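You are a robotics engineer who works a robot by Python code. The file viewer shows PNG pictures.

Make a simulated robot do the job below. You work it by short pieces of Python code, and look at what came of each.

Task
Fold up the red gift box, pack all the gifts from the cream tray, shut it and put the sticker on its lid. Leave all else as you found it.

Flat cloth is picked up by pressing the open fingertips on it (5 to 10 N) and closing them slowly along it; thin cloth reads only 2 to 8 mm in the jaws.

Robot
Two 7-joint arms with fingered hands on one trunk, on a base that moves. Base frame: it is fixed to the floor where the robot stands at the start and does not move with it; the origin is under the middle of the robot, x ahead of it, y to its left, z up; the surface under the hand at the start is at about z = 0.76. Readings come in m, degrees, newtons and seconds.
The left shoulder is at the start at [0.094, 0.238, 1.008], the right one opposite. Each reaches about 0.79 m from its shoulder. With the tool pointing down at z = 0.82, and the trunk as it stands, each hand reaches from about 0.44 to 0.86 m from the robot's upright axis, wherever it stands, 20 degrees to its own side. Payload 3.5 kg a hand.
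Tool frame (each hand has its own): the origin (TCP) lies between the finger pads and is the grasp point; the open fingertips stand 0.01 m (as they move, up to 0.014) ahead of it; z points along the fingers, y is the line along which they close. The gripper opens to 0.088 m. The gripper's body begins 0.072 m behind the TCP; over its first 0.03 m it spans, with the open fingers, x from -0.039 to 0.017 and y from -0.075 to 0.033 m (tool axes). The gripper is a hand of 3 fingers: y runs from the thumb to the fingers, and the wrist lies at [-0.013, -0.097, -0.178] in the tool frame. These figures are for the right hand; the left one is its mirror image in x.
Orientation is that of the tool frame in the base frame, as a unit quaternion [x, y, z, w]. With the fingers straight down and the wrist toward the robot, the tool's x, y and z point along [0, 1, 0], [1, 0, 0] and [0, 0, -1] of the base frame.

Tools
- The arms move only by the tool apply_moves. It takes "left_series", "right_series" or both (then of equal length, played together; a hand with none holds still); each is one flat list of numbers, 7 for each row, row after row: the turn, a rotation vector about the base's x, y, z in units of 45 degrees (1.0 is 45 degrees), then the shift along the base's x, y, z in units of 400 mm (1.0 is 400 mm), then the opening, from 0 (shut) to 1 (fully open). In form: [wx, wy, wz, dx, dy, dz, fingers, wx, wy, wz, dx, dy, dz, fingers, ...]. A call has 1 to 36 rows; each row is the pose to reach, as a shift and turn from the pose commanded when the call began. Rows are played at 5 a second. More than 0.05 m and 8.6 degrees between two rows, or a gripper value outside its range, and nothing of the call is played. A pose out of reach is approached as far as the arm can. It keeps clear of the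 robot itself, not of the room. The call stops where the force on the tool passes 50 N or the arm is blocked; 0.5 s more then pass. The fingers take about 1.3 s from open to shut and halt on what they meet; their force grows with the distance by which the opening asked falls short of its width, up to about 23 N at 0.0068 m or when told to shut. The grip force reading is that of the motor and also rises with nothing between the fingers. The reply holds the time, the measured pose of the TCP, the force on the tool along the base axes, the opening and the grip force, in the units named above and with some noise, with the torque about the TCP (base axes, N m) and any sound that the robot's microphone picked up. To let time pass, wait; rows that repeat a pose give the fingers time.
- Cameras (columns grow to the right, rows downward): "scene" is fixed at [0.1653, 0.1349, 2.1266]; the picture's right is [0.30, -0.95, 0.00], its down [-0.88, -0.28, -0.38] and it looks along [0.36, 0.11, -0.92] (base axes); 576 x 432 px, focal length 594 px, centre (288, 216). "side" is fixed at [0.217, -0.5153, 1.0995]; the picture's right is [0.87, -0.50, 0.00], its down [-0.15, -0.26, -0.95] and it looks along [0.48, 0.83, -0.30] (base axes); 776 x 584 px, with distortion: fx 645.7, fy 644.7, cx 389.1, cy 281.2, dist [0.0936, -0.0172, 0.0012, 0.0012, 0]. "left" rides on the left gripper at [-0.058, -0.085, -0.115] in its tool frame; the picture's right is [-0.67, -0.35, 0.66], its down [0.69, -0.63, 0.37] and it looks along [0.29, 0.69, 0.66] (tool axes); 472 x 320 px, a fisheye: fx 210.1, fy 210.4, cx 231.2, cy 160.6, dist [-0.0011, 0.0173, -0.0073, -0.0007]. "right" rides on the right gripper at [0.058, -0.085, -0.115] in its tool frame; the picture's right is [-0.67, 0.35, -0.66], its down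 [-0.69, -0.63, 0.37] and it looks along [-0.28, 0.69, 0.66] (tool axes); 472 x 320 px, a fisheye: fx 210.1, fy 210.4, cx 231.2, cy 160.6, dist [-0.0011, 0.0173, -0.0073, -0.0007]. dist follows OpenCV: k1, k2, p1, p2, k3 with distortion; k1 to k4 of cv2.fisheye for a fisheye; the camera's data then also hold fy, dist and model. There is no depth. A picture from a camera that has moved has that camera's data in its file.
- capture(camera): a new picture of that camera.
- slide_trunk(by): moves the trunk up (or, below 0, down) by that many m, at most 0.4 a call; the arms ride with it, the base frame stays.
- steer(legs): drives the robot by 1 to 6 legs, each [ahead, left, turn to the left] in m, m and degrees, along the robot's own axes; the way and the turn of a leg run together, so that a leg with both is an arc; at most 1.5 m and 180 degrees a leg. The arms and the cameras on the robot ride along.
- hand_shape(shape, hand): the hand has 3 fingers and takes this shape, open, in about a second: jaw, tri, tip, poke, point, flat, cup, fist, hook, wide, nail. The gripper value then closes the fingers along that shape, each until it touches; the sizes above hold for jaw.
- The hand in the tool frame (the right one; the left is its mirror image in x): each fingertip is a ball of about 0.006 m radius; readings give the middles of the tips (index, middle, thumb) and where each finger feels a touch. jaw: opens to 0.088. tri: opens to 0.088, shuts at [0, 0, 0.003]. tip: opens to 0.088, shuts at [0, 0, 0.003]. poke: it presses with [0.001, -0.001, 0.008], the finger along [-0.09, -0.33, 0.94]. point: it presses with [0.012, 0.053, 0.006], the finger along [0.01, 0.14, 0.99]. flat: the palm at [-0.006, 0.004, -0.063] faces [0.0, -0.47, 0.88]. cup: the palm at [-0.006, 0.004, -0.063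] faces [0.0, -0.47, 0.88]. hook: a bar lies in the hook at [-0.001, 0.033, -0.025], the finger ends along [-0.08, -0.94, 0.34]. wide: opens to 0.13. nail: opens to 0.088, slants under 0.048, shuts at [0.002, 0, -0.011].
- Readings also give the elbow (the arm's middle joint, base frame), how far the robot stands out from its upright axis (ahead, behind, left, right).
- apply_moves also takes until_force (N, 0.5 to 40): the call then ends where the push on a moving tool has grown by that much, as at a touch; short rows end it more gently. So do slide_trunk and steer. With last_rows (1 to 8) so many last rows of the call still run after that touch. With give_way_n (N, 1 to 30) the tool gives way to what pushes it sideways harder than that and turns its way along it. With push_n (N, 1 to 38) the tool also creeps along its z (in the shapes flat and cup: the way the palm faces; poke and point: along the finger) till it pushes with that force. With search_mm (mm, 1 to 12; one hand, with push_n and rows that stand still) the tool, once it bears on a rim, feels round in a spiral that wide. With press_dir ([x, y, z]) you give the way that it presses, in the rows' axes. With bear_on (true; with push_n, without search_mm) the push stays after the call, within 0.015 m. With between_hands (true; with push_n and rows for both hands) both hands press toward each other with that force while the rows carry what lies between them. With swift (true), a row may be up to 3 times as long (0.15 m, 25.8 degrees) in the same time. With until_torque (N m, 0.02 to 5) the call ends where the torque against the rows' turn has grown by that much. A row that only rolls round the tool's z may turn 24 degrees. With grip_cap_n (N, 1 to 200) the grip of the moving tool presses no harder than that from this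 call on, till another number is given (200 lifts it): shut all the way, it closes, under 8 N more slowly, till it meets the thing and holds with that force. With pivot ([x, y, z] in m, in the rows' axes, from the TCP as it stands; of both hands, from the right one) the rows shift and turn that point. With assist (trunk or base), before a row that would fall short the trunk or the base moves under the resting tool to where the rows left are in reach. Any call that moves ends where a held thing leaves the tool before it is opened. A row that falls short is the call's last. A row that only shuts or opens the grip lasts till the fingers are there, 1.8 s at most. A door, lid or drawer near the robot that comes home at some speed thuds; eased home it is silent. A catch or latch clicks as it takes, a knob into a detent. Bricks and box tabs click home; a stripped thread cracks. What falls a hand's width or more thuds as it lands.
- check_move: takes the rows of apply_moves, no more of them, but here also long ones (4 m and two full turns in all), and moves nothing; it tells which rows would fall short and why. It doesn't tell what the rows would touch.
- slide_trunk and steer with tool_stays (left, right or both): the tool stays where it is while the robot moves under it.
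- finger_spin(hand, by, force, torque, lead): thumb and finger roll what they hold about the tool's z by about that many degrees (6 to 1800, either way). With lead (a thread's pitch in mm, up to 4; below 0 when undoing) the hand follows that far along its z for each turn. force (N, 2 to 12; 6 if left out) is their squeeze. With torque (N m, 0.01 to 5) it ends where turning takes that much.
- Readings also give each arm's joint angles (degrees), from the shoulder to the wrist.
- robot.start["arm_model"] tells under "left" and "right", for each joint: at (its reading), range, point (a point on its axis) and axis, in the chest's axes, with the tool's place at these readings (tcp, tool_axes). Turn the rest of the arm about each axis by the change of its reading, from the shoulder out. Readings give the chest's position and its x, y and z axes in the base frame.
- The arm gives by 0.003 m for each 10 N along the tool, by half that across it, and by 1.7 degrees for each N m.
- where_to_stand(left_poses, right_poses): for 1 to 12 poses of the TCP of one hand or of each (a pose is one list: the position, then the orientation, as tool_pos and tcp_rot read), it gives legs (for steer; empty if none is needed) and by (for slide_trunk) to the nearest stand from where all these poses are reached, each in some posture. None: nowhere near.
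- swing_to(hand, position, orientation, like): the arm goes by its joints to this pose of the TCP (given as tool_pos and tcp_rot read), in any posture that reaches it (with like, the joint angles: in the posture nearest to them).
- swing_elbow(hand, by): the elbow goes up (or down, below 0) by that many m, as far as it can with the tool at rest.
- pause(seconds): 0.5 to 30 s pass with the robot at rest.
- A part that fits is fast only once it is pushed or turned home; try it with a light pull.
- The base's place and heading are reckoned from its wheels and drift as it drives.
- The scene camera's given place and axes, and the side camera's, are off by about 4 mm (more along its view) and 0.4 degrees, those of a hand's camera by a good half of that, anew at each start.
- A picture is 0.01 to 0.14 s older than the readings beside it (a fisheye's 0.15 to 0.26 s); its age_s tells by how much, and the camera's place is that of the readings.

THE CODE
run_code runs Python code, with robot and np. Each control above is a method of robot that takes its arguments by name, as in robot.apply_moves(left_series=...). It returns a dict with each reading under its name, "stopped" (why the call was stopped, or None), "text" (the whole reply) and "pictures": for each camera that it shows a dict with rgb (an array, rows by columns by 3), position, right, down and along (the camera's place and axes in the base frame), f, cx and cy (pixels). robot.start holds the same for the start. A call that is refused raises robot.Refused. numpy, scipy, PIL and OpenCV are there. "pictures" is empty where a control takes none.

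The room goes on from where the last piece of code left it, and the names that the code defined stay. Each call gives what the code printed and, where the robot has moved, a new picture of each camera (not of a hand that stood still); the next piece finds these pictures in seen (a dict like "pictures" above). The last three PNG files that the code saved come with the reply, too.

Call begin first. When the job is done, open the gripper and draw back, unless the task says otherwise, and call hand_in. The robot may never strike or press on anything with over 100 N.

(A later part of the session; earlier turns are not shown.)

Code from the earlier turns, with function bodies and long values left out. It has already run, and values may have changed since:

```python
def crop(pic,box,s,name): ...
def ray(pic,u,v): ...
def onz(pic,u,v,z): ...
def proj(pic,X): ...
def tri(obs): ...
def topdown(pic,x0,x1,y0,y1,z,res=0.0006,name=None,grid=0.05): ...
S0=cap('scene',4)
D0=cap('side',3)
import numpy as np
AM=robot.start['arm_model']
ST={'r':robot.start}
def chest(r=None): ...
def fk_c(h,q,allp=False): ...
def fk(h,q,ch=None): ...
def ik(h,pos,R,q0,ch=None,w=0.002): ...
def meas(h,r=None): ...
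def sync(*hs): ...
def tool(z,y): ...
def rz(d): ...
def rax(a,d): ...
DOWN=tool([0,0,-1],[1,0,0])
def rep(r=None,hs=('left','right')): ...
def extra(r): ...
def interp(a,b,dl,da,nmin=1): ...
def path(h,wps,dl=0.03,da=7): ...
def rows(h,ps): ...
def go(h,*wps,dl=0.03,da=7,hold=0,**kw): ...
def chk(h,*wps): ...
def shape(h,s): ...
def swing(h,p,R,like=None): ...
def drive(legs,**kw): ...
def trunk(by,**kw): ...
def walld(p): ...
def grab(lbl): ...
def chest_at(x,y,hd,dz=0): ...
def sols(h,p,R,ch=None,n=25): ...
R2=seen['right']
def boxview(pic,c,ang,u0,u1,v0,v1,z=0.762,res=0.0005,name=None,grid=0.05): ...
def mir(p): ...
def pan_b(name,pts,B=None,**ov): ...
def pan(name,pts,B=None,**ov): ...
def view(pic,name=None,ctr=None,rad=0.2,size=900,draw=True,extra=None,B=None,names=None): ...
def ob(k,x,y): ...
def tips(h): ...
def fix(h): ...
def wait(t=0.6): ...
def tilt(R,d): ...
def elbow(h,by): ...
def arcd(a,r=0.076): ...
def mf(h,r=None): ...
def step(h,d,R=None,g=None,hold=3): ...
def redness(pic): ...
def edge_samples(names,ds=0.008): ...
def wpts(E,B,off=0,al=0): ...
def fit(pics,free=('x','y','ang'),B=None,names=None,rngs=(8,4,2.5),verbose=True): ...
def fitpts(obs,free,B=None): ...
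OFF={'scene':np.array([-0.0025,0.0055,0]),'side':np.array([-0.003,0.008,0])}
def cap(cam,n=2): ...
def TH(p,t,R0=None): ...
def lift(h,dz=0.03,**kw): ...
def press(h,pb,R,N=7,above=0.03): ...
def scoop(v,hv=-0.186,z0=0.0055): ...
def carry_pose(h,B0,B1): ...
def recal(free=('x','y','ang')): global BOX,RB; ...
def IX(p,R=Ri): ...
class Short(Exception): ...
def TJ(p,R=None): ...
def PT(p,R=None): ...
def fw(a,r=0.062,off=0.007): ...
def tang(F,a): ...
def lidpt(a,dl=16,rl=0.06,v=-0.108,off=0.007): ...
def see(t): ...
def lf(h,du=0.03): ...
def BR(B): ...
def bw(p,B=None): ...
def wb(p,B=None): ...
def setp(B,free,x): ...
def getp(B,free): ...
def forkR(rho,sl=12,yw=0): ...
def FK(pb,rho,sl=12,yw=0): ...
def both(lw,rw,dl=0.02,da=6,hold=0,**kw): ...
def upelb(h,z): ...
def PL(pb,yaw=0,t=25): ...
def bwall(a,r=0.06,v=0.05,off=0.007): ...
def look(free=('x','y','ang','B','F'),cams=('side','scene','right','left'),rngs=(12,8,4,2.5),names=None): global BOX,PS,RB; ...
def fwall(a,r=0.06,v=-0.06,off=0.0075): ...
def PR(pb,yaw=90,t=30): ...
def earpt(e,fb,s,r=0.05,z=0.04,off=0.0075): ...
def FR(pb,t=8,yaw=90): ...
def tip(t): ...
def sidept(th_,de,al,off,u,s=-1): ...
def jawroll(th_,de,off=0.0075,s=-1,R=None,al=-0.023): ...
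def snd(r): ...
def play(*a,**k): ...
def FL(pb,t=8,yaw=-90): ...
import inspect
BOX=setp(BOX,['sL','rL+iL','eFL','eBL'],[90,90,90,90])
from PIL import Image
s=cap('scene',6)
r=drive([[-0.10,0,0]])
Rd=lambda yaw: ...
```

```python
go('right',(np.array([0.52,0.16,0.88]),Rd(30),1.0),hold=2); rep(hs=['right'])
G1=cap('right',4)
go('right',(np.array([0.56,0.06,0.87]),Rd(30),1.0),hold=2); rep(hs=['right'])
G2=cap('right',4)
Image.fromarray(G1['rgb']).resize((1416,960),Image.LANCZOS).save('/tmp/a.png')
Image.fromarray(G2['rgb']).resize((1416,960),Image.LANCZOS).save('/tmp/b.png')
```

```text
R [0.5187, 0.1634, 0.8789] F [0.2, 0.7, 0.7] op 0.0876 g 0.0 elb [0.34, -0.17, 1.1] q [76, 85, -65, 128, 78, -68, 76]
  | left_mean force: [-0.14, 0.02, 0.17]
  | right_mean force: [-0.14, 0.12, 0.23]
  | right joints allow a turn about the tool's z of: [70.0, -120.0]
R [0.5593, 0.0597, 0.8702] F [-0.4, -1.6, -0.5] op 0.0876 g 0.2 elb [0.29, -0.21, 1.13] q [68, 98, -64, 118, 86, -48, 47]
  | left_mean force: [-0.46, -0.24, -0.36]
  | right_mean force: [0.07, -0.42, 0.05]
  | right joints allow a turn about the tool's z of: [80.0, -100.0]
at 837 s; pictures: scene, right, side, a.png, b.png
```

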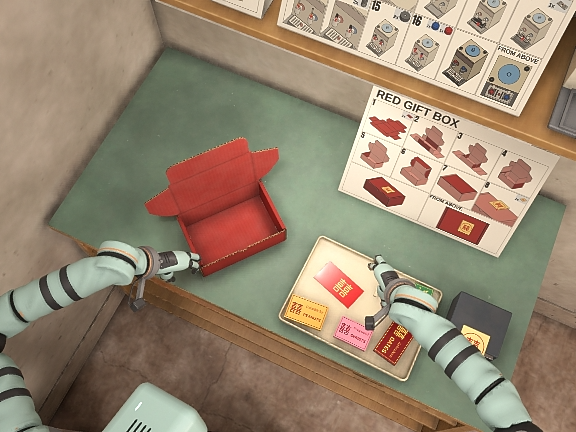

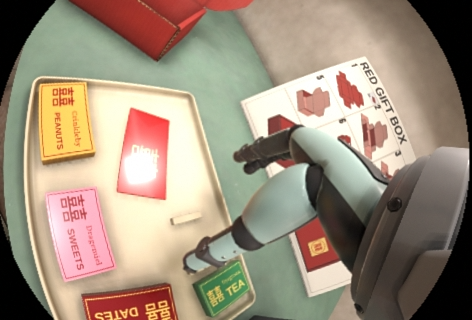

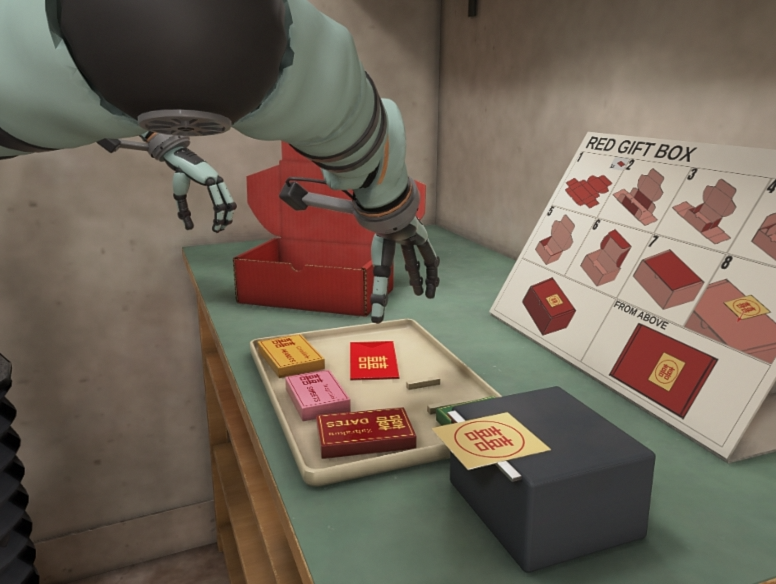

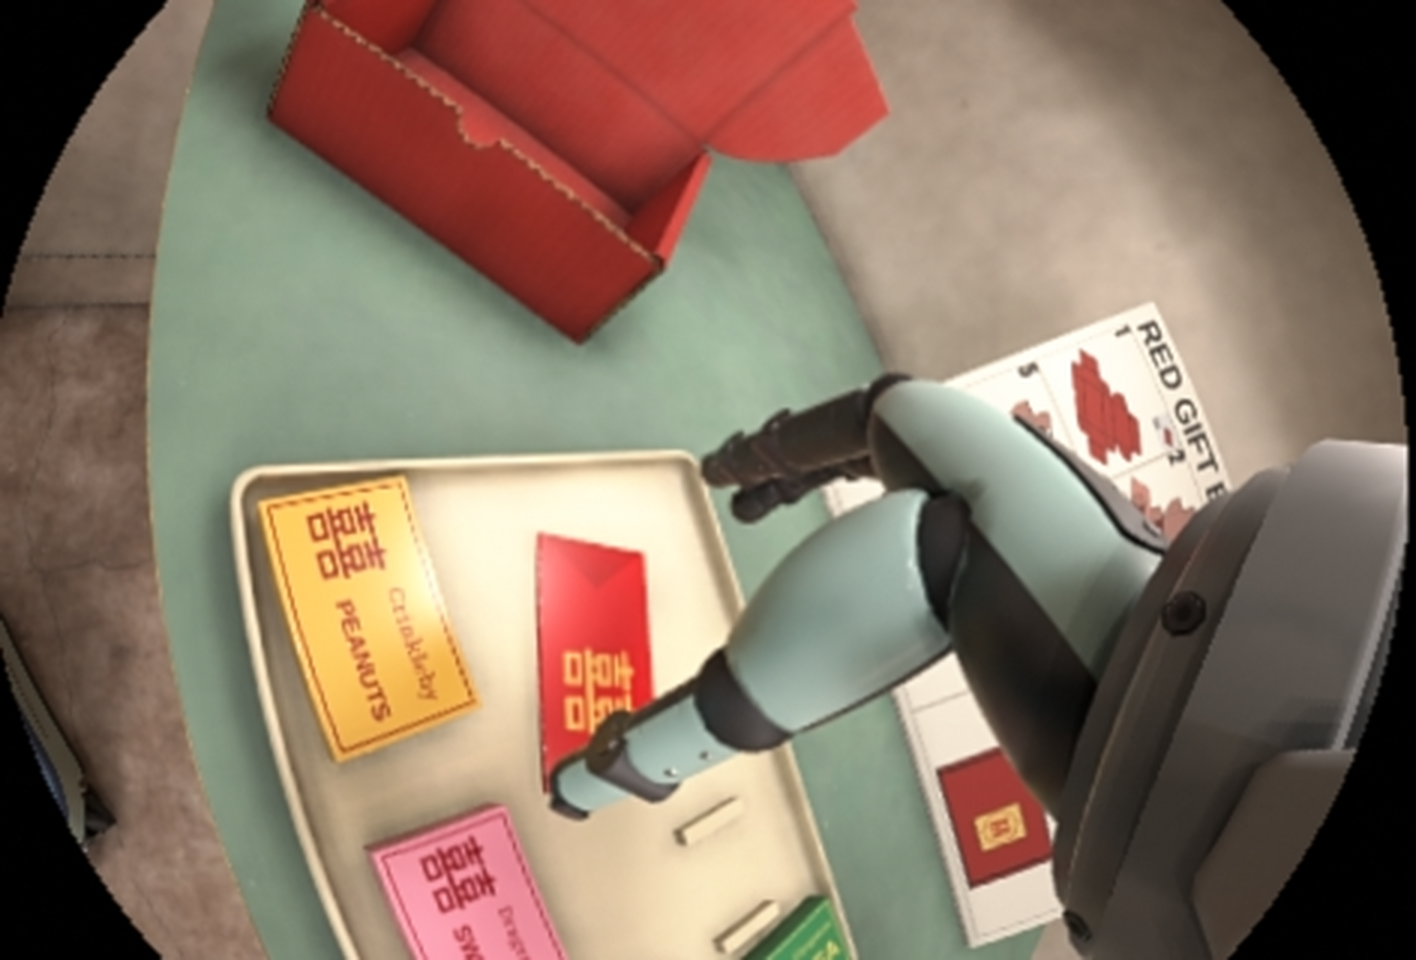

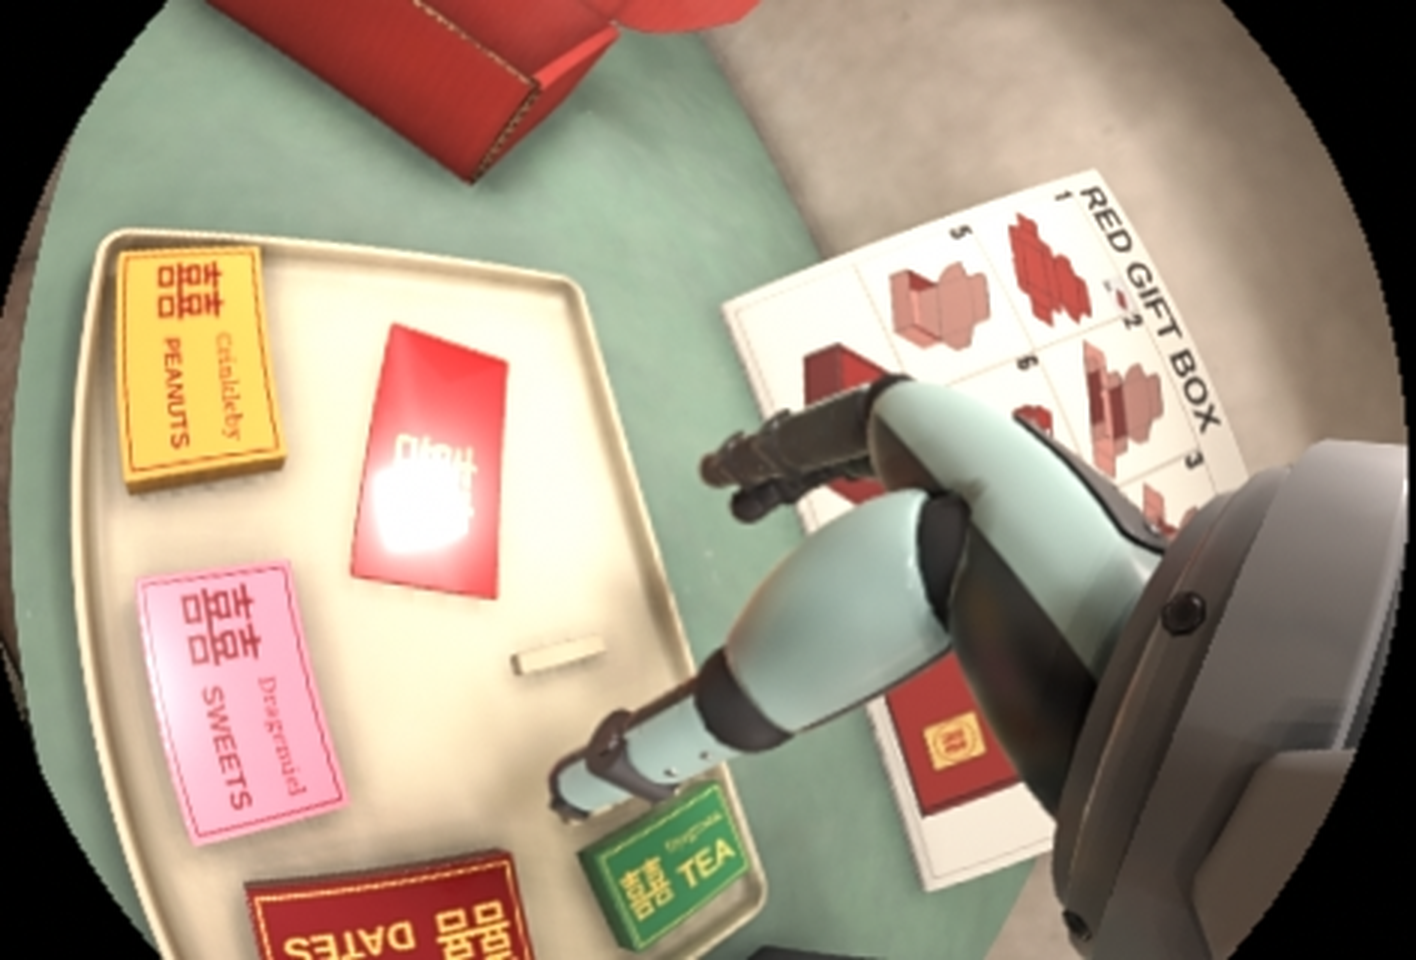

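```python
go('right',(np.array([0.59,-0.03,0.875]),Rd(20),1.0),hold=2); rep(hs=['right'])
G3=cap('right',4)
SD=cap('side',4); SC=cap('scene',4)
Image.fromarray(G3['rgb']).resize((1416,960),Image.LANCZOS).save('/tmp/a.png')
crop(SD,(240,300,560,500),4,'/tmp/b.png')
```

```text
R [0.5898, -0.0298, 0.875] F [1.0, 0.2, 0.3] op 0.0876 g 0.0 elb [0.26, -0.21, 1.14] q [64, 104, -65, 108, 95, -43, 36]
  | left_mean force: [-0.18, -0.02, -0.09]
  | right_mean force: [0.65, -0.15, 0.62]
  | right joints allow a turn about the tool's z of: [90.0, -100.0]
at 839 s; pictures: scene, right, side, a.png, b.png
```

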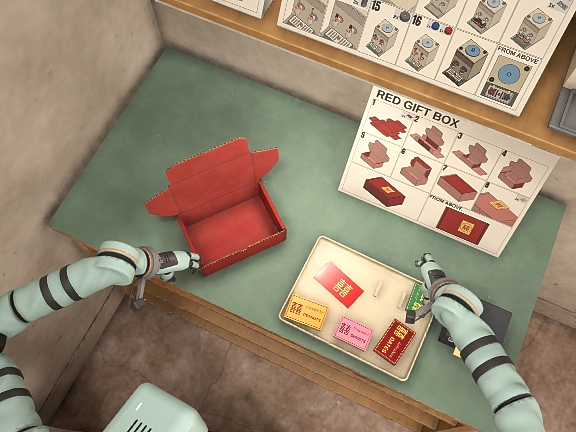

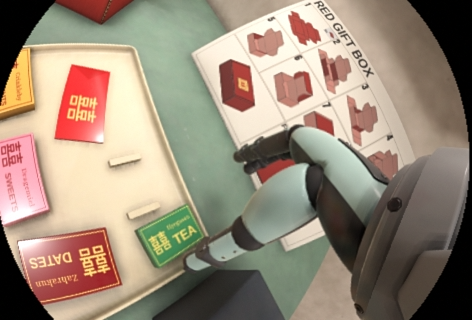

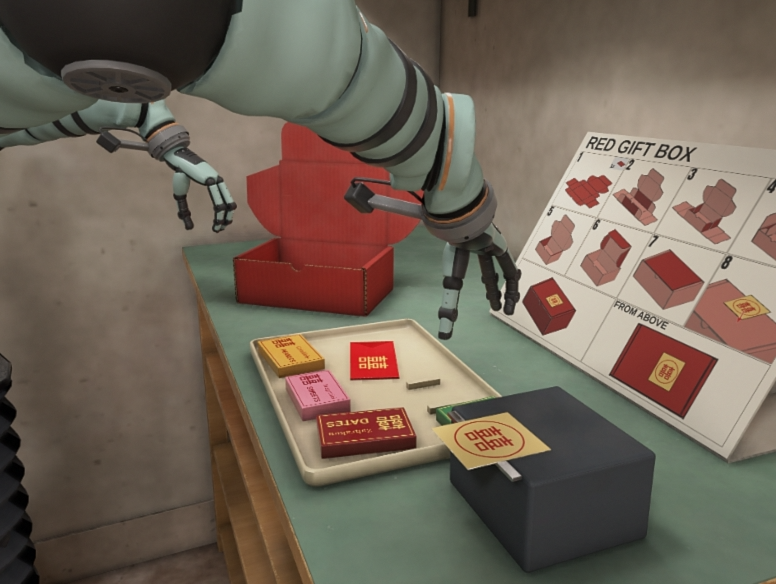

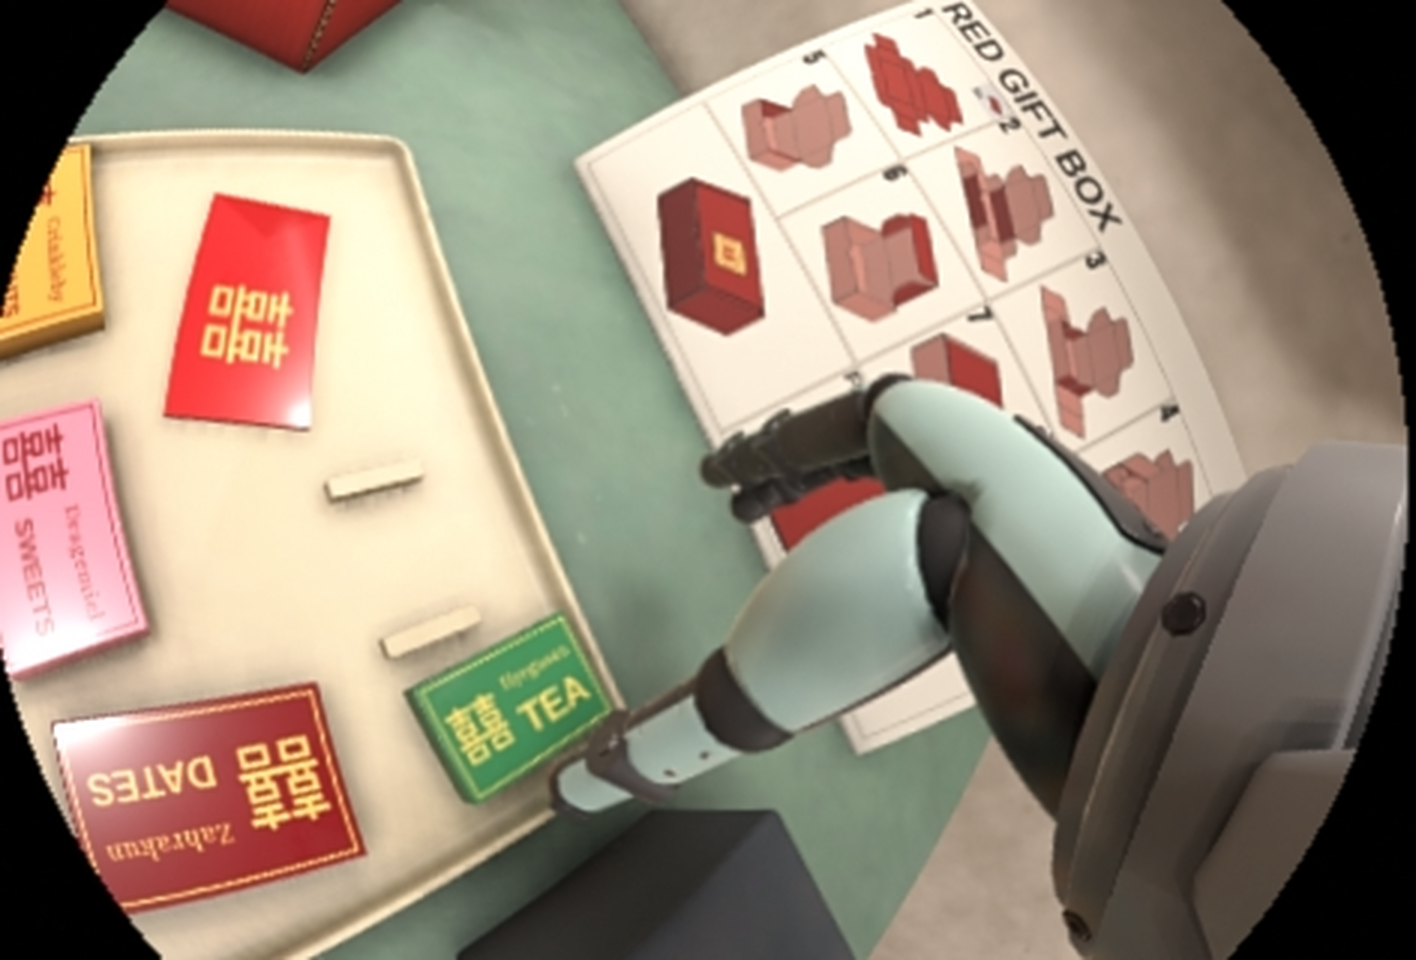

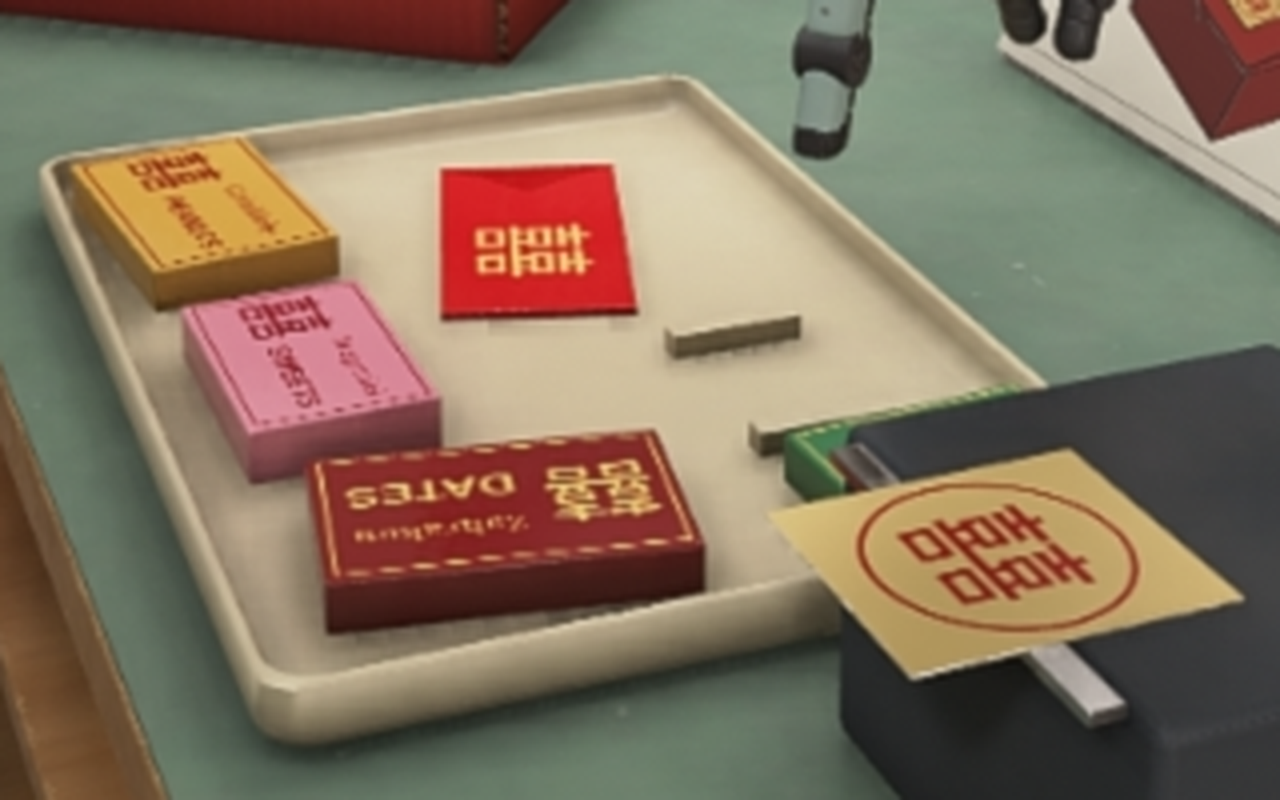

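```python
from scipy.optimize import least_squares
def h3(x,y): return (x/3-0.5+1/6, y/3-0.5+1/6)
def s4(x,y): return (240+x/4-0.5+1/8, 300+y/4-0.5+1/8)
# corner key: (sx,sy,top) in gift frame whose x is near base x
obsG={
'PEANUTS':[(G1,(-1,1,1),h3(257,500)),(G1,(1,1,1),h3(405,476)),(G1,(1,-1,1),h3(481,707)),(G1,(-1,-1,1),h3(337,762)),
 (G2,(-1,1,1),h3(118,250)),(G2,(1,1,1),h3(259,247)),(G2,(1,-1,1),h3(285,457)),(G2,(-1,-1,1),h3(126,482)),(G2,(1,-1,0),h3(284,470)),(G2,(-1,-1,0),h3(130,495)),
 (G3,(1,1,1),h3(89,145)),(G3,(1,-1,1),h3(103,302)),(G3,(1,-1,0),h3(104,327)),
 (SD,(-1,1,1),s4(72,166)),(SD,(1,1,1),s4(250,138)),(SD,(1,-1,1),s4(338,236)),(SD,(-1,-1,1),s4(157,277)),(SD,(1,-1,0),s4(339,275)),(SD,(-1,-1,0),s4(159,309))],
'SWEETS':[(G1,(-1,1,1),h3(371,851)),(G1,(1,1,1),h3(503,807)),(G2,(-1,1,1),h3(138,578)),(G2,(1,1,1),h3(289,560)),(G2,(1,-1,1),h3(349,803)),(G2,(-1,-1,1),h3(194,845)),
 (G3,(1,1,1),h3(100,400)),(G3,(1,-1,1),h3(148,618)),(G3,(1,-1,0),h3(150,633)),
 (SD,(-1,1,1),s4(182,306)),(SD,(1,1,1),s4(352,281)),(SD,(1,-1,1),s4(441,399)),(SD,(-1,-1,1),s4(248,432)),(SD,(-1,-1,0),s4(250,482))],
'DATES':[(G2,(-1,1,1),h3(246,888)),(G2,(1,1,1),h3(509,852)),(G3,(-1,1,1),h3(54,722)),(G3,(1,1,1),h3(318,683)),(G3,(1,-1,1),h3(367,857)),
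 (SD,(-1,1,1),s4(305,461)),(SD,(1,1,1),s4(655,430)),(SD,(1,-1,1),s4(705,543)),(SD,(-1,-1,1),s4(326,589)),(SD,(1,-1,0),s4(706,590)),(SD,(-1,-1,0),s4(327,633))],
'TEA':[(G2,(-1,1,1),h3(592,849)),(G2,(1,1,1),h3(718,781)),(G2,(-1,-1,1),h3(640,949)),(G3,(-1,1,1),h3(413,685)),(G3,(1,1,1),h3(563,612)),(G3,(-1,-1,1),h3(476,803)),(G3,(-1,1,0),h3(404,691)),
 (SD,(-1,1,1),s4(785,433)),(SD,(-1,1,0),s4(785,478))],
'ENV':[(G1,(-1,1,1),h3(539,534)),(G1,(1,1,1),h3(644,552)),(G2,(-1,1,1),h3(392,323)),(G2,(1,1,1),h3(508,360)),(G2,(1,-1,1),h3(498,598)),(G2,(-1,-1,1),h3(352,575)),
 (G3,(-1,1,1),h3(215,193)),(G3,(1,1,1),h3(330,216)),(G3,(1,-1,1),h3(309,428)),(G3,(-1,-1,1),h3(164,414)),
 (SD,(-1,1,1),s4(441,169)),(SD,(1,1,1),s4(612,165)),(SD,(1,-1,1),s4(638,309)),(SD,(-1,-1,1),s4(441,313)),(SD,(1,-1,0),s4(638,314)),(SD,(-1,-1,0),s4(441,319))]}
init={'PEANUTS':(0.487,0.19,-7,0.06,0.09),'SWEETS':(0.475,0.075,-7,0.055,0.085),'DATES':(0.48,-0.02,-20,0.09,0.055),'TEA':(0.595,-0.05,0,0.075,0.045),'ENV':(0.575,0.138,-26,0.057,0.11)}
def gc(p,k):
    x,y,yaw,a,b,zt,zb=p
    return np.array([x,y,0])+rz(yaw)@np.array([k[0]*a/2,k[1]*b/2,zt if k[2] else zb])
names=list(obsG)
def res(v):
    out=[]; off=v[-3:]
    for i,n in enumerate(names):
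        p=v[7*i:7*i+7]
        for pic,k,uv in obsG[n]:
            X=gc(p,k)
            if pic is SD: X=X-off
            out+=list(np.array(proj(pic,X)).ravel()[:2]-np.array(uv))
    out+=list(off/0.004*0.5)
    return np.array(out)
v0=np.concatenate([list(init[n])+[0.782,0.764] for n in names]+[[0,0,0]])
so=least_squares(res,v0,x_scale=np.array([0.001,0.001,1,0.001,0.001,0.001,0.001]*5+[0.001]*3))
GIFT={}
for i,n in enumerate(names):
    GIFT[n]=so.x[7*i:7*i+7]; print(n,np.round(GIFT[n],4))
print('side off',so.x[-3:], 'rms',np.sqrt(np.mean(so.fun**2)))
topdown(G2,0.40,0.70,-0.12,0.28,0.781,name='/tmp/a.png')
topdown(G3,0.40,0.70,-0.12,0.28,0.781,name='/tmp/b.png')
```

```text
PEANUTS [ 0.4813  0.1978 -3.2508  0.0589  0.0913  0.7753  0.7628]
SWEETS [ 0.4663  0.08   -8.0957  0.0526  0.0777  0.7767  0.7618]
DATES [ 4.76400e-01 -1.67000e-02 -1.92184e+01  9.19000e-02  5.93000e-02
  7.74100e-01  7.62000e-01]
TEA [ 0.5916 -0.0494 -6.866   0.0707  0.0469  0.773   0.7607]
ENV [  0.5726   0.1442 -26.1215   0.0587   0.1116   0.7632   0.7614]
side off [-0.00650937 -0.018788    0.00625425] rms 0.7902384588872023
at 839 s; pictures: a.png, b.png
```

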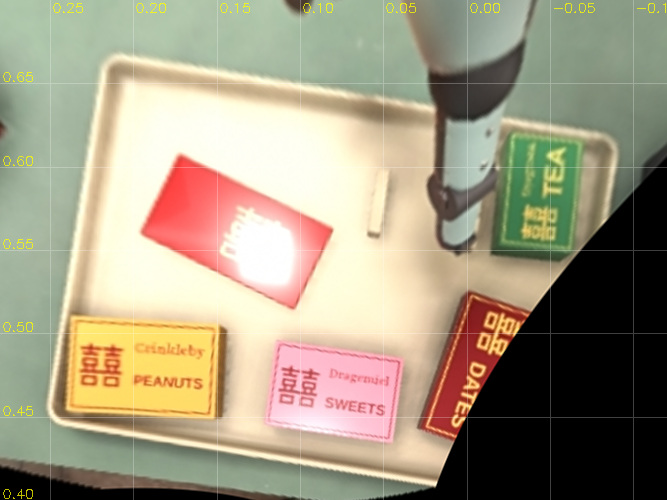

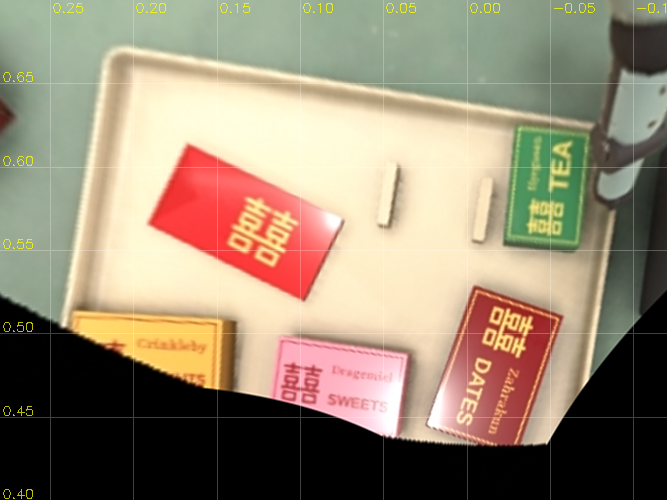

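```python
go('right',(np.array([0.535,0.04,0.83]),Rd(20),0.0),hold=3); fix('right'); rep(hs=['right'])
print(chk('right',(np.array([0.535,0.04,0.765]),Rd(20),0.0)))
go('right',(np.array([0.535,0.04,0.795]),Rd(20),0.0),hold=2); fix('right'); rep(hs=['right'])
r=go('right',(np.array([0.535,0.04,0.765]),Rd(20),0.0),dl=0.002,until_force=2.5); rep(hs=['right']); print(r['stopped'], tips('right'))
wait(0.6); rep(hs=['right']); print(tips('right'))
sync('right')
go('right',(np.array([0.535,0.04,0.86]),Rd(20),0.0))
```

```text
R [0.5344, 0.0387, 0.8301] F [-0.1, -0.7, -0.4] op 0.0 g 0.6 elb [0.27, -0.21, 1.12] q [60, 100, -64, 124, 68, -48, 70]
  | right joints allow a turn about the tool's z of: [70.0, -10.0]
every row is in reach
right fingertips at the last pose, as now bent (base frame): [[0.533, 0.044, 0.762], [0.54, 0.032, 0.761], [0.526, 0.036, 0.762]]
R [0.5342, 0.0402, 0.7957] F [0.2, 0.7, -0.3] op 0.0 g 23.0 elb [0.29, -0.2, 1.11] q [61, 97, -70, 122, 60, -46, 74]
  | right joints allow a turn about the tool's z of: [70.0, -10.0]
STOPPED: stopped in row 12 (right hand): the force on the tool changed by as much as was asked; the commanded pose now lies on the row's line, as far along as the tool got
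R [0.535, 0.0417, 0.7746] F [0.5, -0.5, -0.2] op 0.0 g 23.0 elb [0.29, -0.2, 1.09] q [58, 94, -70, 121, 55, -44, 76]
  | right joints allow a turn about the tool's z of: [70.0, -10.0]
  | stopped in row 12 (right hand): the force on the tool changed by as much as was asked; the commanded pose now lies on the row's line, as far along as the tool got
stopped in row 12 (right hand): the force on the tool changed by as much as was asked; the commanded pose now lies on the row's line, as far along as the tool got [[0.53147796 0.0461716  0.7728    ]
 [0.53867598 0.03473314 0.773     ]
 [0.53679881 0.04054057 0.7749    ]]
R [0.535, 0.0417, 0.7746] F [-0.1, -0.1, 0.1] op 0.0 g 23.1 elb [0.29, -0.2, 1.09] q [58, 94, -70, 121, 55, -44, 76]
  | left_mean force: [0.49, -0.14, 0.18]
  | right_mean force: [0.22, 0.29, 0.12]
[[0.53147884 0.04616657 0.77278583]
 [0.53867676 0.03472871 0.77302121]
 [0.53679866 0.04054141 0.7749041 ]]
at 847 s; pictures: scene, right, side
```

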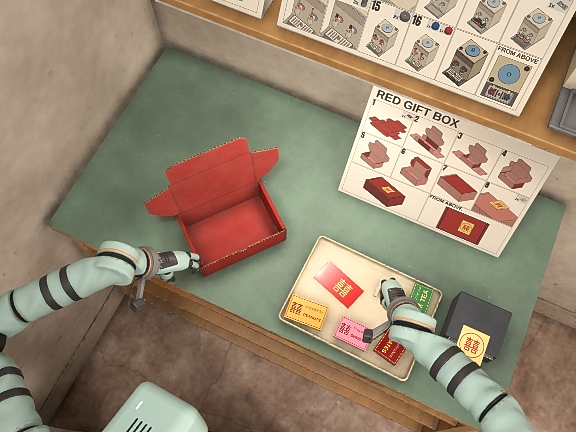

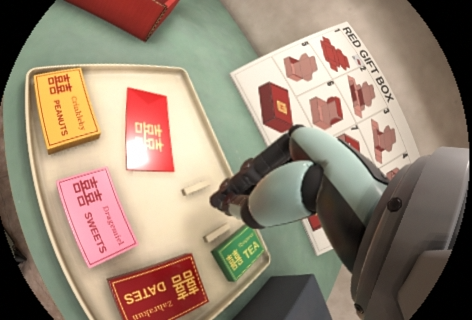

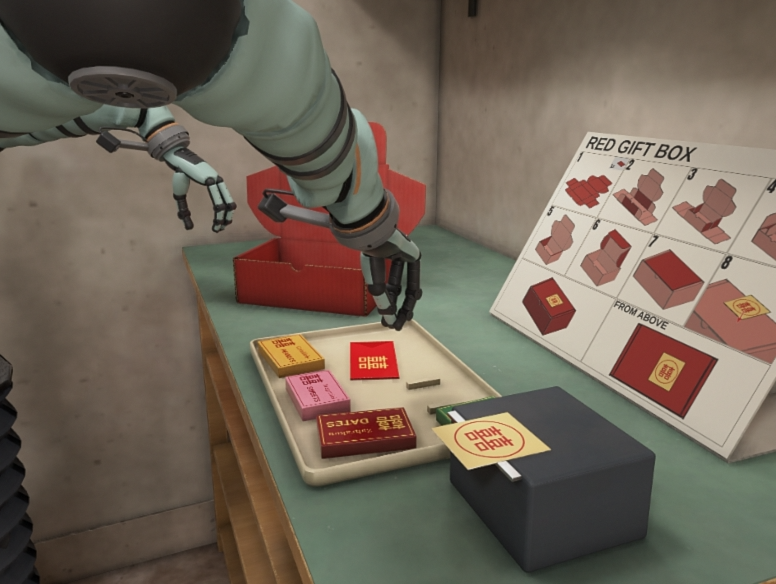

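```python
import copy
a=BOX['ang']
Rg=Rd(a)
p1=bw([-0.071,-0.036,0.125]); p2=bw([-0.071,-0.036,0.047])
go('right',(np.array([0.535,0.10,0.89]),Rd(25),0.4),(p1,Rg,0.4),hold=1); fix('right'); rep(hs=['right'])
go('right',(p2,Rg,0.4),dl=0.015,hold=1); fix('right'); rep(hs=['right'])
go('right',(p2,Rg,0.0),hold=3); rep(hs=['right'])
B0=copy.deepcopy(BOX); B1=copy.deepcopy(BOX); B1['c']=np.array([0.575,0.415,0.761]); B1['ang']=15.0
print(carry_pose('right',B0,B1))
```

```text
R [0.5892, 0.3504, 0.8878] F [0.2, 0.3, -0.4] op 0.0341 g 0.0 elb [0.43, 0.0, 1.06] q [89, 48, -67, 91, 84, -72, 58]
  | right joints allow a turn about the tool's z of: [120.0, -90.0]
R [0.5905, 0.3485, 0.8069] F [-0.5, -0.2, -0.4] op 0.0341 g 0.0 elb [0.42, 0.0, 1.02] q [83, 46, -70, 90, 74, -63, 58]
  | right joints allow a turn about the tool's z of: [120.0, -90.0]
R [0.5905, 0.3486, 0.8069] F [-0.9, 0.6, -0.7] op 0.0 g 23.4 elb [0.42, 0.0, 1.02] q [83, 46, -70, 90, 74, -63, 58]
  | left_mean force: [-0.09, 0.07, 0.07]
  | right_mean force: [0.09, 0.1, 0.14]
  | right_touch: [[0.0045, -0.0005, 0.0041], [-0.0089, 0.0004, 0.0036], [0.0005, -0.0026, 0.002]]
  | right joints allow a turn about the tool's z of: [120.0, -90.0]
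(array([0.51573675, 0.36185052, 0.808     ]), array([[-2.58819045e-01,  9.65925826e-01, -6.46337193e-38],
       [ 9.65925826e-01,  2.58819045e-01, -1.85044563e-38],
       [ 0.00000000e+00,  9.40395481e-38, -1.00000000e+00]]))
at 856 s; pictures: scene, right, side
```

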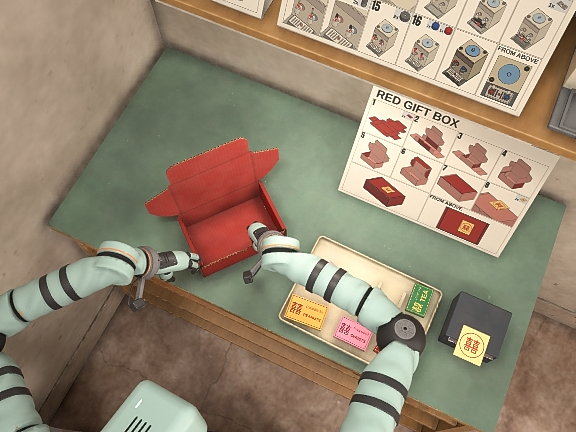

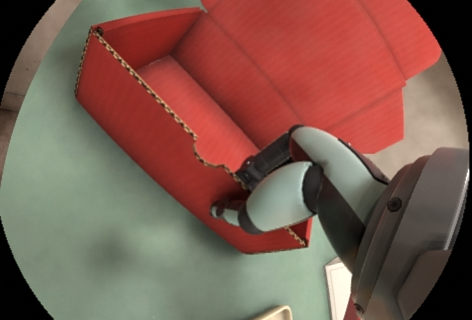

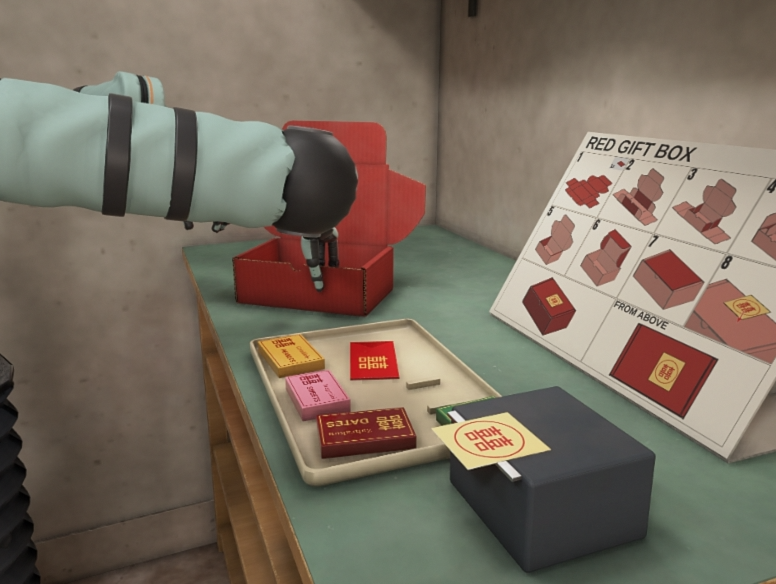

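```python
pt,Rt=carry_pose('right',B0,B1)
r=go('right',(pt,Rt,0.0),dl=0.008,da=2.5,hold=2); rep(hs=['right'])
BOX=copy.deepcopy(B1)
look(('x','y','ang'),rngs=(16,10,6,3))
```

```text
R [0.5151, 0.3614, 0.8068] F [-0.3, 0.8, -0.1] op 0.0 g 23.3 elb [0.43, 0.04, 1.02] q [85, 40, -74, 104, 71, -98, 116]
  | left_mean force: [0.5, 0.22, 0.08]
  | right_mean force: [-0.19, -0.01, -0.08]
  | right_touch: [[0.0052, -0.0008, 0.0026], [-0.0087, -0.0003, 0.0037], [0.0, -0.0041, 0.0025]]
  | right joints allow a turn about the tool's z of: [40.0, -170.0]
fit {'x': 568.1, 'y': 417.8, 'ang': 19.5} n [180, 268, 105, 165] med 0.64
at 859 s; pictures: scene, right, side
```

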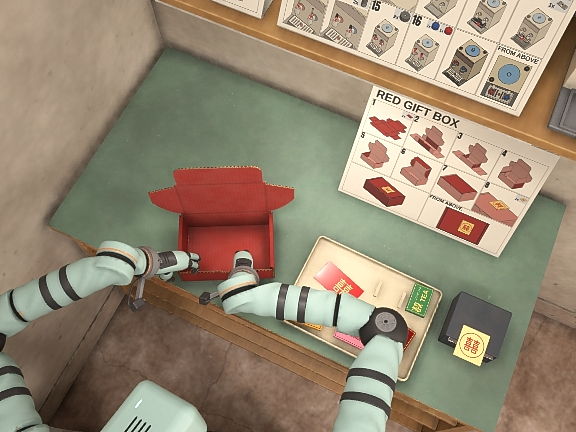

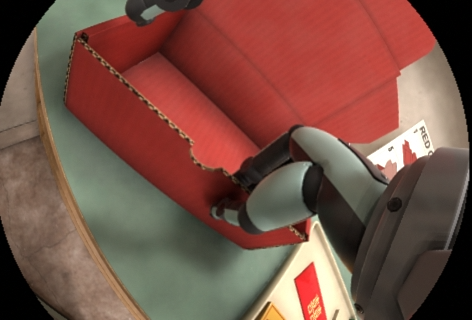

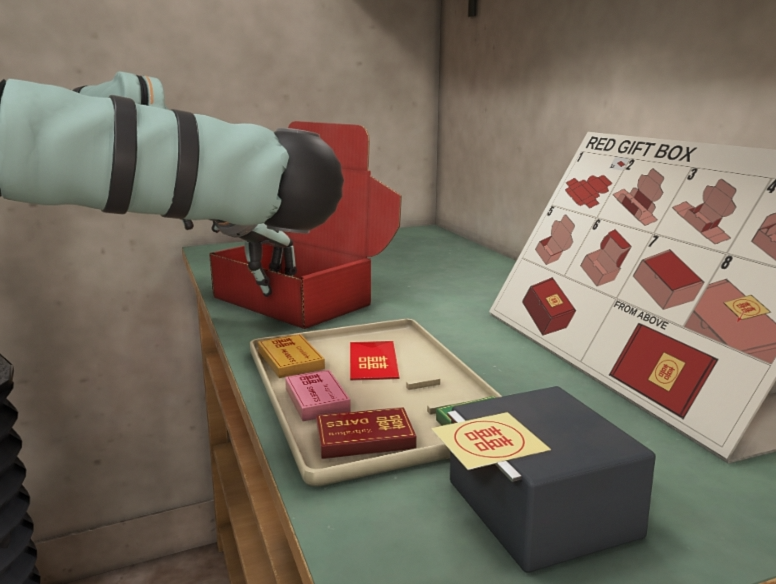

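```python
B0=copy.deepcopy(BOX); B1=copy.deepcopy(BOX); B1['c']=np.array([0.585,0.413,0.761]); B1['ang']=14.0
pt,Rt=carry_pose('right',B0,B1)
r=go('right',(pt,Rt,0.0),dl=0.005,da=2,hold=2); rep(hs=['right'])
go('right',(pt,Rt,0.35),hold=2)
go('right',(pt+np.array([0,0,0.085]),Rt,0.35),dl=0.02)
go('right',(np.array([0.53,0.22,0.90]),Rd(40),0.8),hold=2); rep(hs=['right'])
BOX=copy.deepcopy(B1)
look(('x','y','ang','B'),rngs=(16,10,6,3))
```

```text
R [0.5264, 0.3606, 0.8076] F [0.9, 0.3, 0.6] op 0.0 g 22.8 elb [0.43, 0.05, 1.02] q [86, 38, -74, 101, 72, -101, 121]
  | left_mean force: [0.28, 0.03, 0.2]
  | right_mean force: [-0.03, -0.31, 0.19]
  | right_touch: [[0.0045, -0.0012, 0.0033], [-0.0084, 0.0006, 0.0026], [-0.0001, -0.0036, 0.0017]]
  | right joints allow a turn about the tool's z of: [40.0, -160.0]
R [0.5293, 0.2191, 0.9012] F [0.2, -0.6, -0.3] op 0.0724 g 0.1 elb [0.37, -0.13, 1.07] q [75, 74, -54, 120, 87, -75, 65]
  | left_mean force: [0.21, 0.13, 0.2]
  | right_mean force: [-0.43, -0.29, 0.44]
  | right joints allow a turn about the tool's z of: [120.0, -110.0]
fit {'x': 584.2, 'y': 414.6, 'ang': 14.5, 'B': 86.1} n [198, 270, 190, 208] med 0.6
at 865 s; pictures: scene, right, side
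```

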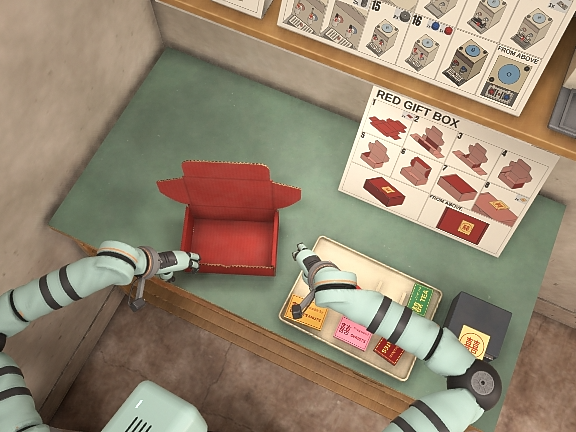

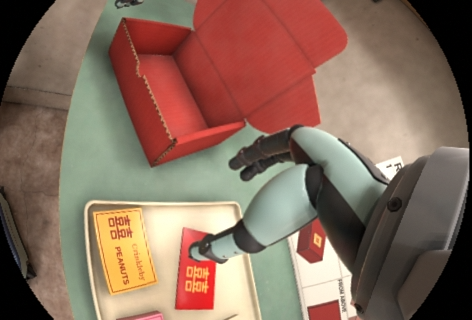

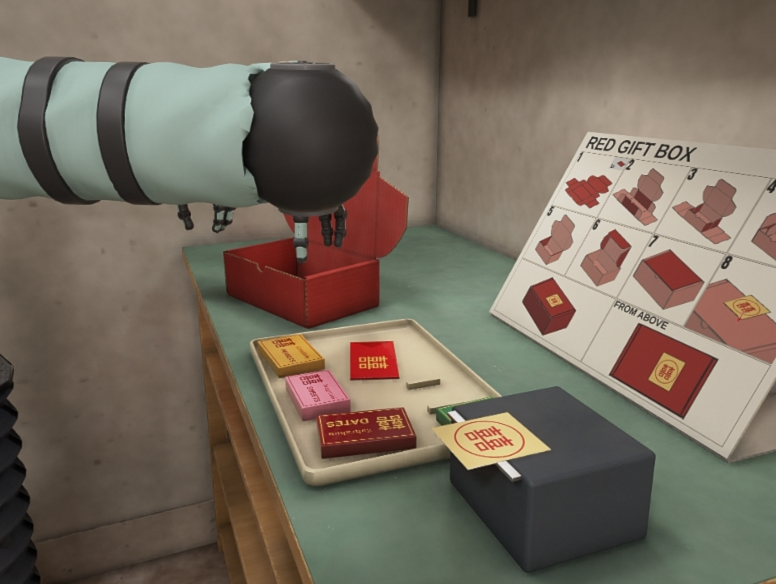

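```python
from scipy.spatial.transform import Rotation as Rot
def adj(pic,e,extra=np.zeros(3)):
    q=dict(pic); A=np.array([pic['right'],pic['down'],pic['along']],float).T
    A2=A@Rot.from_rotvec(e[3:]).as_matrix()
    q['position']=np.array(pic['position'],float)+A@e[:3]+extra
    q['right'],q['down'],q['along']=A2[:,0],A2[:,1],A2[:,2]
    return q
def res2(v):
    out=[]; e=v[30:36]; es=v[36:42]; ex=v[42:51].reshape(3,3)
    P={id(G1):adj(G1,e,ex[0]),id(G2):adj(G2,e,ex[1]),id(G3):adj(G3,e,ex[2]),id(SD):adj(SD,es)}
    for i,n in enumerate(names):
        p=list(v[6*i:6*i+6])+[0.765]
        for pic,k,uv in obsG[n]:
            out+=list((np.array(proj(P[id(pic)],gc(p,k))).ravel()[:2]-np.array(uv))/0.4)
    out+=list(e[:3]/0.0022)+list(e[3:]/np.radians(0.25))+list(es[:3]/0.006)+list(es[3:]/np.radians(0.4))+list(ex.ravel()/0.001)
    return np.array(out)
v0=np.concatenate([GIFT[n][:6] for n in names]+[np.zeros(21)])
so=least_squares(res2,v0,x_scale=np.array([0.001,0.001,1,0.001,0.001,0.001]*5+[0.001]*3+[0.003]*3+[0.001]*3+[0.003]*3+[0.001]*9))
np.set_printoptions(suppress=True,precision=4)
for i,n in enumerate(names):
    GIFT[n]=np.append(so.x[6*i:6*i+6],0.765); print(n,GIFT[n])
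ER=so.x[30:36]; print('hand',ER[:3]*1000,np.degrees(ER[3:]),'side',so.x[36:39]*1000,np.degrees(so.x[39:42]),so.x[42:]*1000,'rms',np.sqrt(np.mean(so.fun**2)))
for v in (-0.035,0.035):
    for z in (0.11,0.015):
        print(v,z,robot.where_to_stand(right_poses=[list(bw([0.008,v,z]))+list(Rot.from_matrix(Rd(104.5)).as_quat())]))
```

```text
PEANUTS [ 0.4804  0.1966 -3.3497  0.0578  0.0906  0.7775  0.765 ]
SWEETS [ 0.4654  0.0794 -8.2006  0.0513  0.0776  0.7793  0.765 ]
DATES [  0.4752  -0.0164 -19.0028   0.0899   0.0585   0.7772   0.765 ]
TEA [ 0.5878 -0.0483 -6.6933  0.0695  0.0458  0.7772  0.765 ]
ENV [  0.5695   0.1427 -26.0337   0.0577   0.1107   0.7667   0.765 ]
hand [-0.5616  0.017  -0.7385] [-0.1176  0.0571 -0.038 ] side [ 8.2757  2.9356 -8.3361] [ 0.2496 -0.5171  0.0227] [ 1.2663  0.0247 -0.6538  0.3779 -0.5279  1.3938 -1.7205  0.8307 -0.712 ] rms 1.2428465984260568
-0.035 0.11 {'stopped': None, 'text': 'legs: [[0.075, 0.0, 0.0]]\nby: -0.1', 'legs': [[0.075, 0.0, 0.0]], 'by': -0.1, 'pictures': {}}
-0.035 0.015 {'stopped': None, 'text': 'legs: [[0.075, 0.0, 0.0]]\nby: -0.1', 'legs': [[0.075, 0.0, 0.0]], 'by': -0.1, 'pictures': {}}
0.035 0.11 {'stopped': None, 'text': 'legs: [[0.075, 0.0, 0.0]]\nby: -0.1', 'legs': [[0.075, 0.0, 0.0]], 'by': -0.1, 'pictures': {}}
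0.035 0.015 {'stopped': None, 'text': 'legs: [[0.075, 0.0, 0.0]]\nby: -0.1', 'legs': [[0.075, 0.0, 0.0]], 'by': -0.1, 'pictures': {}}
at 865 s; pictures: scene, side
```

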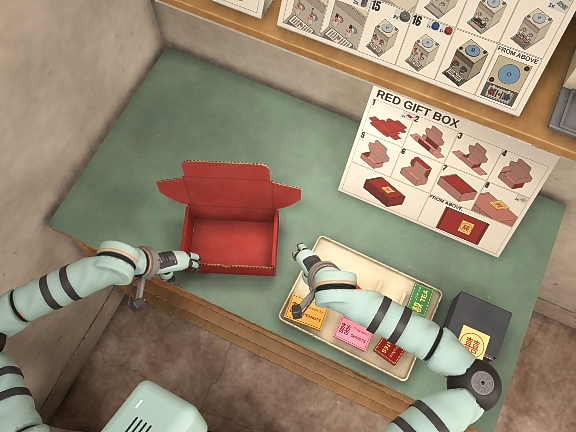

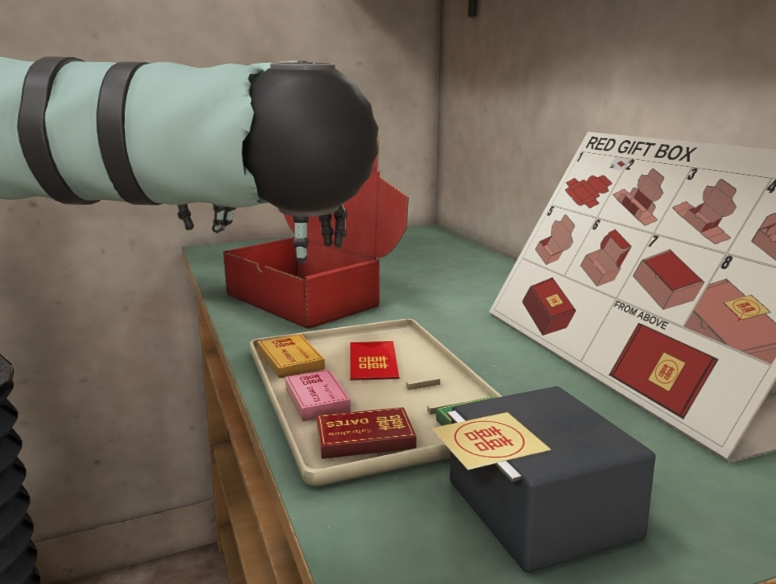

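```python
r=ST['r']
print(ik('right',np.array([0.53,0.22,0.90]),Rd(40),np.array(r['right_joint angles'])))
am=robot.start['arm_model']
print({h:[j['range'] for j in am[h]['joints']] if 'joints' in am[h] else am[h].keys() for h in ('left','right')})
import dis
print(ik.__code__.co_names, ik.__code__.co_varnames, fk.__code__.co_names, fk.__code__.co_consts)
```

```text
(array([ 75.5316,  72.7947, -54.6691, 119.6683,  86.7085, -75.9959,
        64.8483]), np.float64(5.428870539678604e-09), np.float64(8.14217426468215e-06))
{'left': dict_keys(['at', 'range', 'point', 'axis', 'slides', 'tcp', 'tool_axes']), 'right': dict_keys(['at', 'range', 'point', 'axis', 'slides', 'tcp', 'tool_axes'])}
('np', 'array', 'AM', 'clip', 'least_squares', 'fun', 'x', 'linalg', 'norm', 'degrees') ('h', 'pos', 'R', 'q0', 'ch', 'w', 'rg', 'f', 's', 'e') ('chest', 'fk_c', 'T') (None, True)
at 865 s; pictures: none, as the robot has not moved
```

```python
print(AM['right']['range'], AM['left']['range'])
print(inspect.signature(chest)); print(chest())
print(fk('right',np.array(r['right_joint angles'])))
```

```text
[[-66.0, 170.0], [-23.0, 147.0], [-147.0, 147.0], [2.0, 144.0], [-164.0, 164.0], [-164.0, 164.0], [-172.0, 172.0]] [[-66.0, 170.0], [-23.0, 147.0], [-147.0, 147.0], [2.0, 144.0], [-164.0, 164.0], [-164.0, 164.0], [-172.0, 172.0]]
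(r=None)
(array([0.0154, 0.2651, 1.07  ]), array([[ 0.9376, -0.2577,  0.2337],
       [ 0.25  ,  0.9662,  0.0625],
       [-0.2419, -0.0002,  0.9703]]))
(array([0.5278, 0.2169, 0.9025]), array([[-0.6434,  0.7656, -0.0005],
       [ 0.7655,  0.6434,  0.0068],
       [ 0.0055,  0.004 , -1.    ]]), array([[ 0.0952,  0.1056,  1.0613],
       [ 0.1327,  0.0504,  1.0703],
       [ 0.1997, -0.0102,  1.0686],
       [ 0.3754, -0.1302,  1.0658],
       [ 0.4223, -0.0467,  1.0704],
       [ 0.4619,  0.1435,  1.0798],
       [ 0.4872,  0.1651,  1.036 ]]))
at 865 s; pictures: none, as the robot has not moved
```

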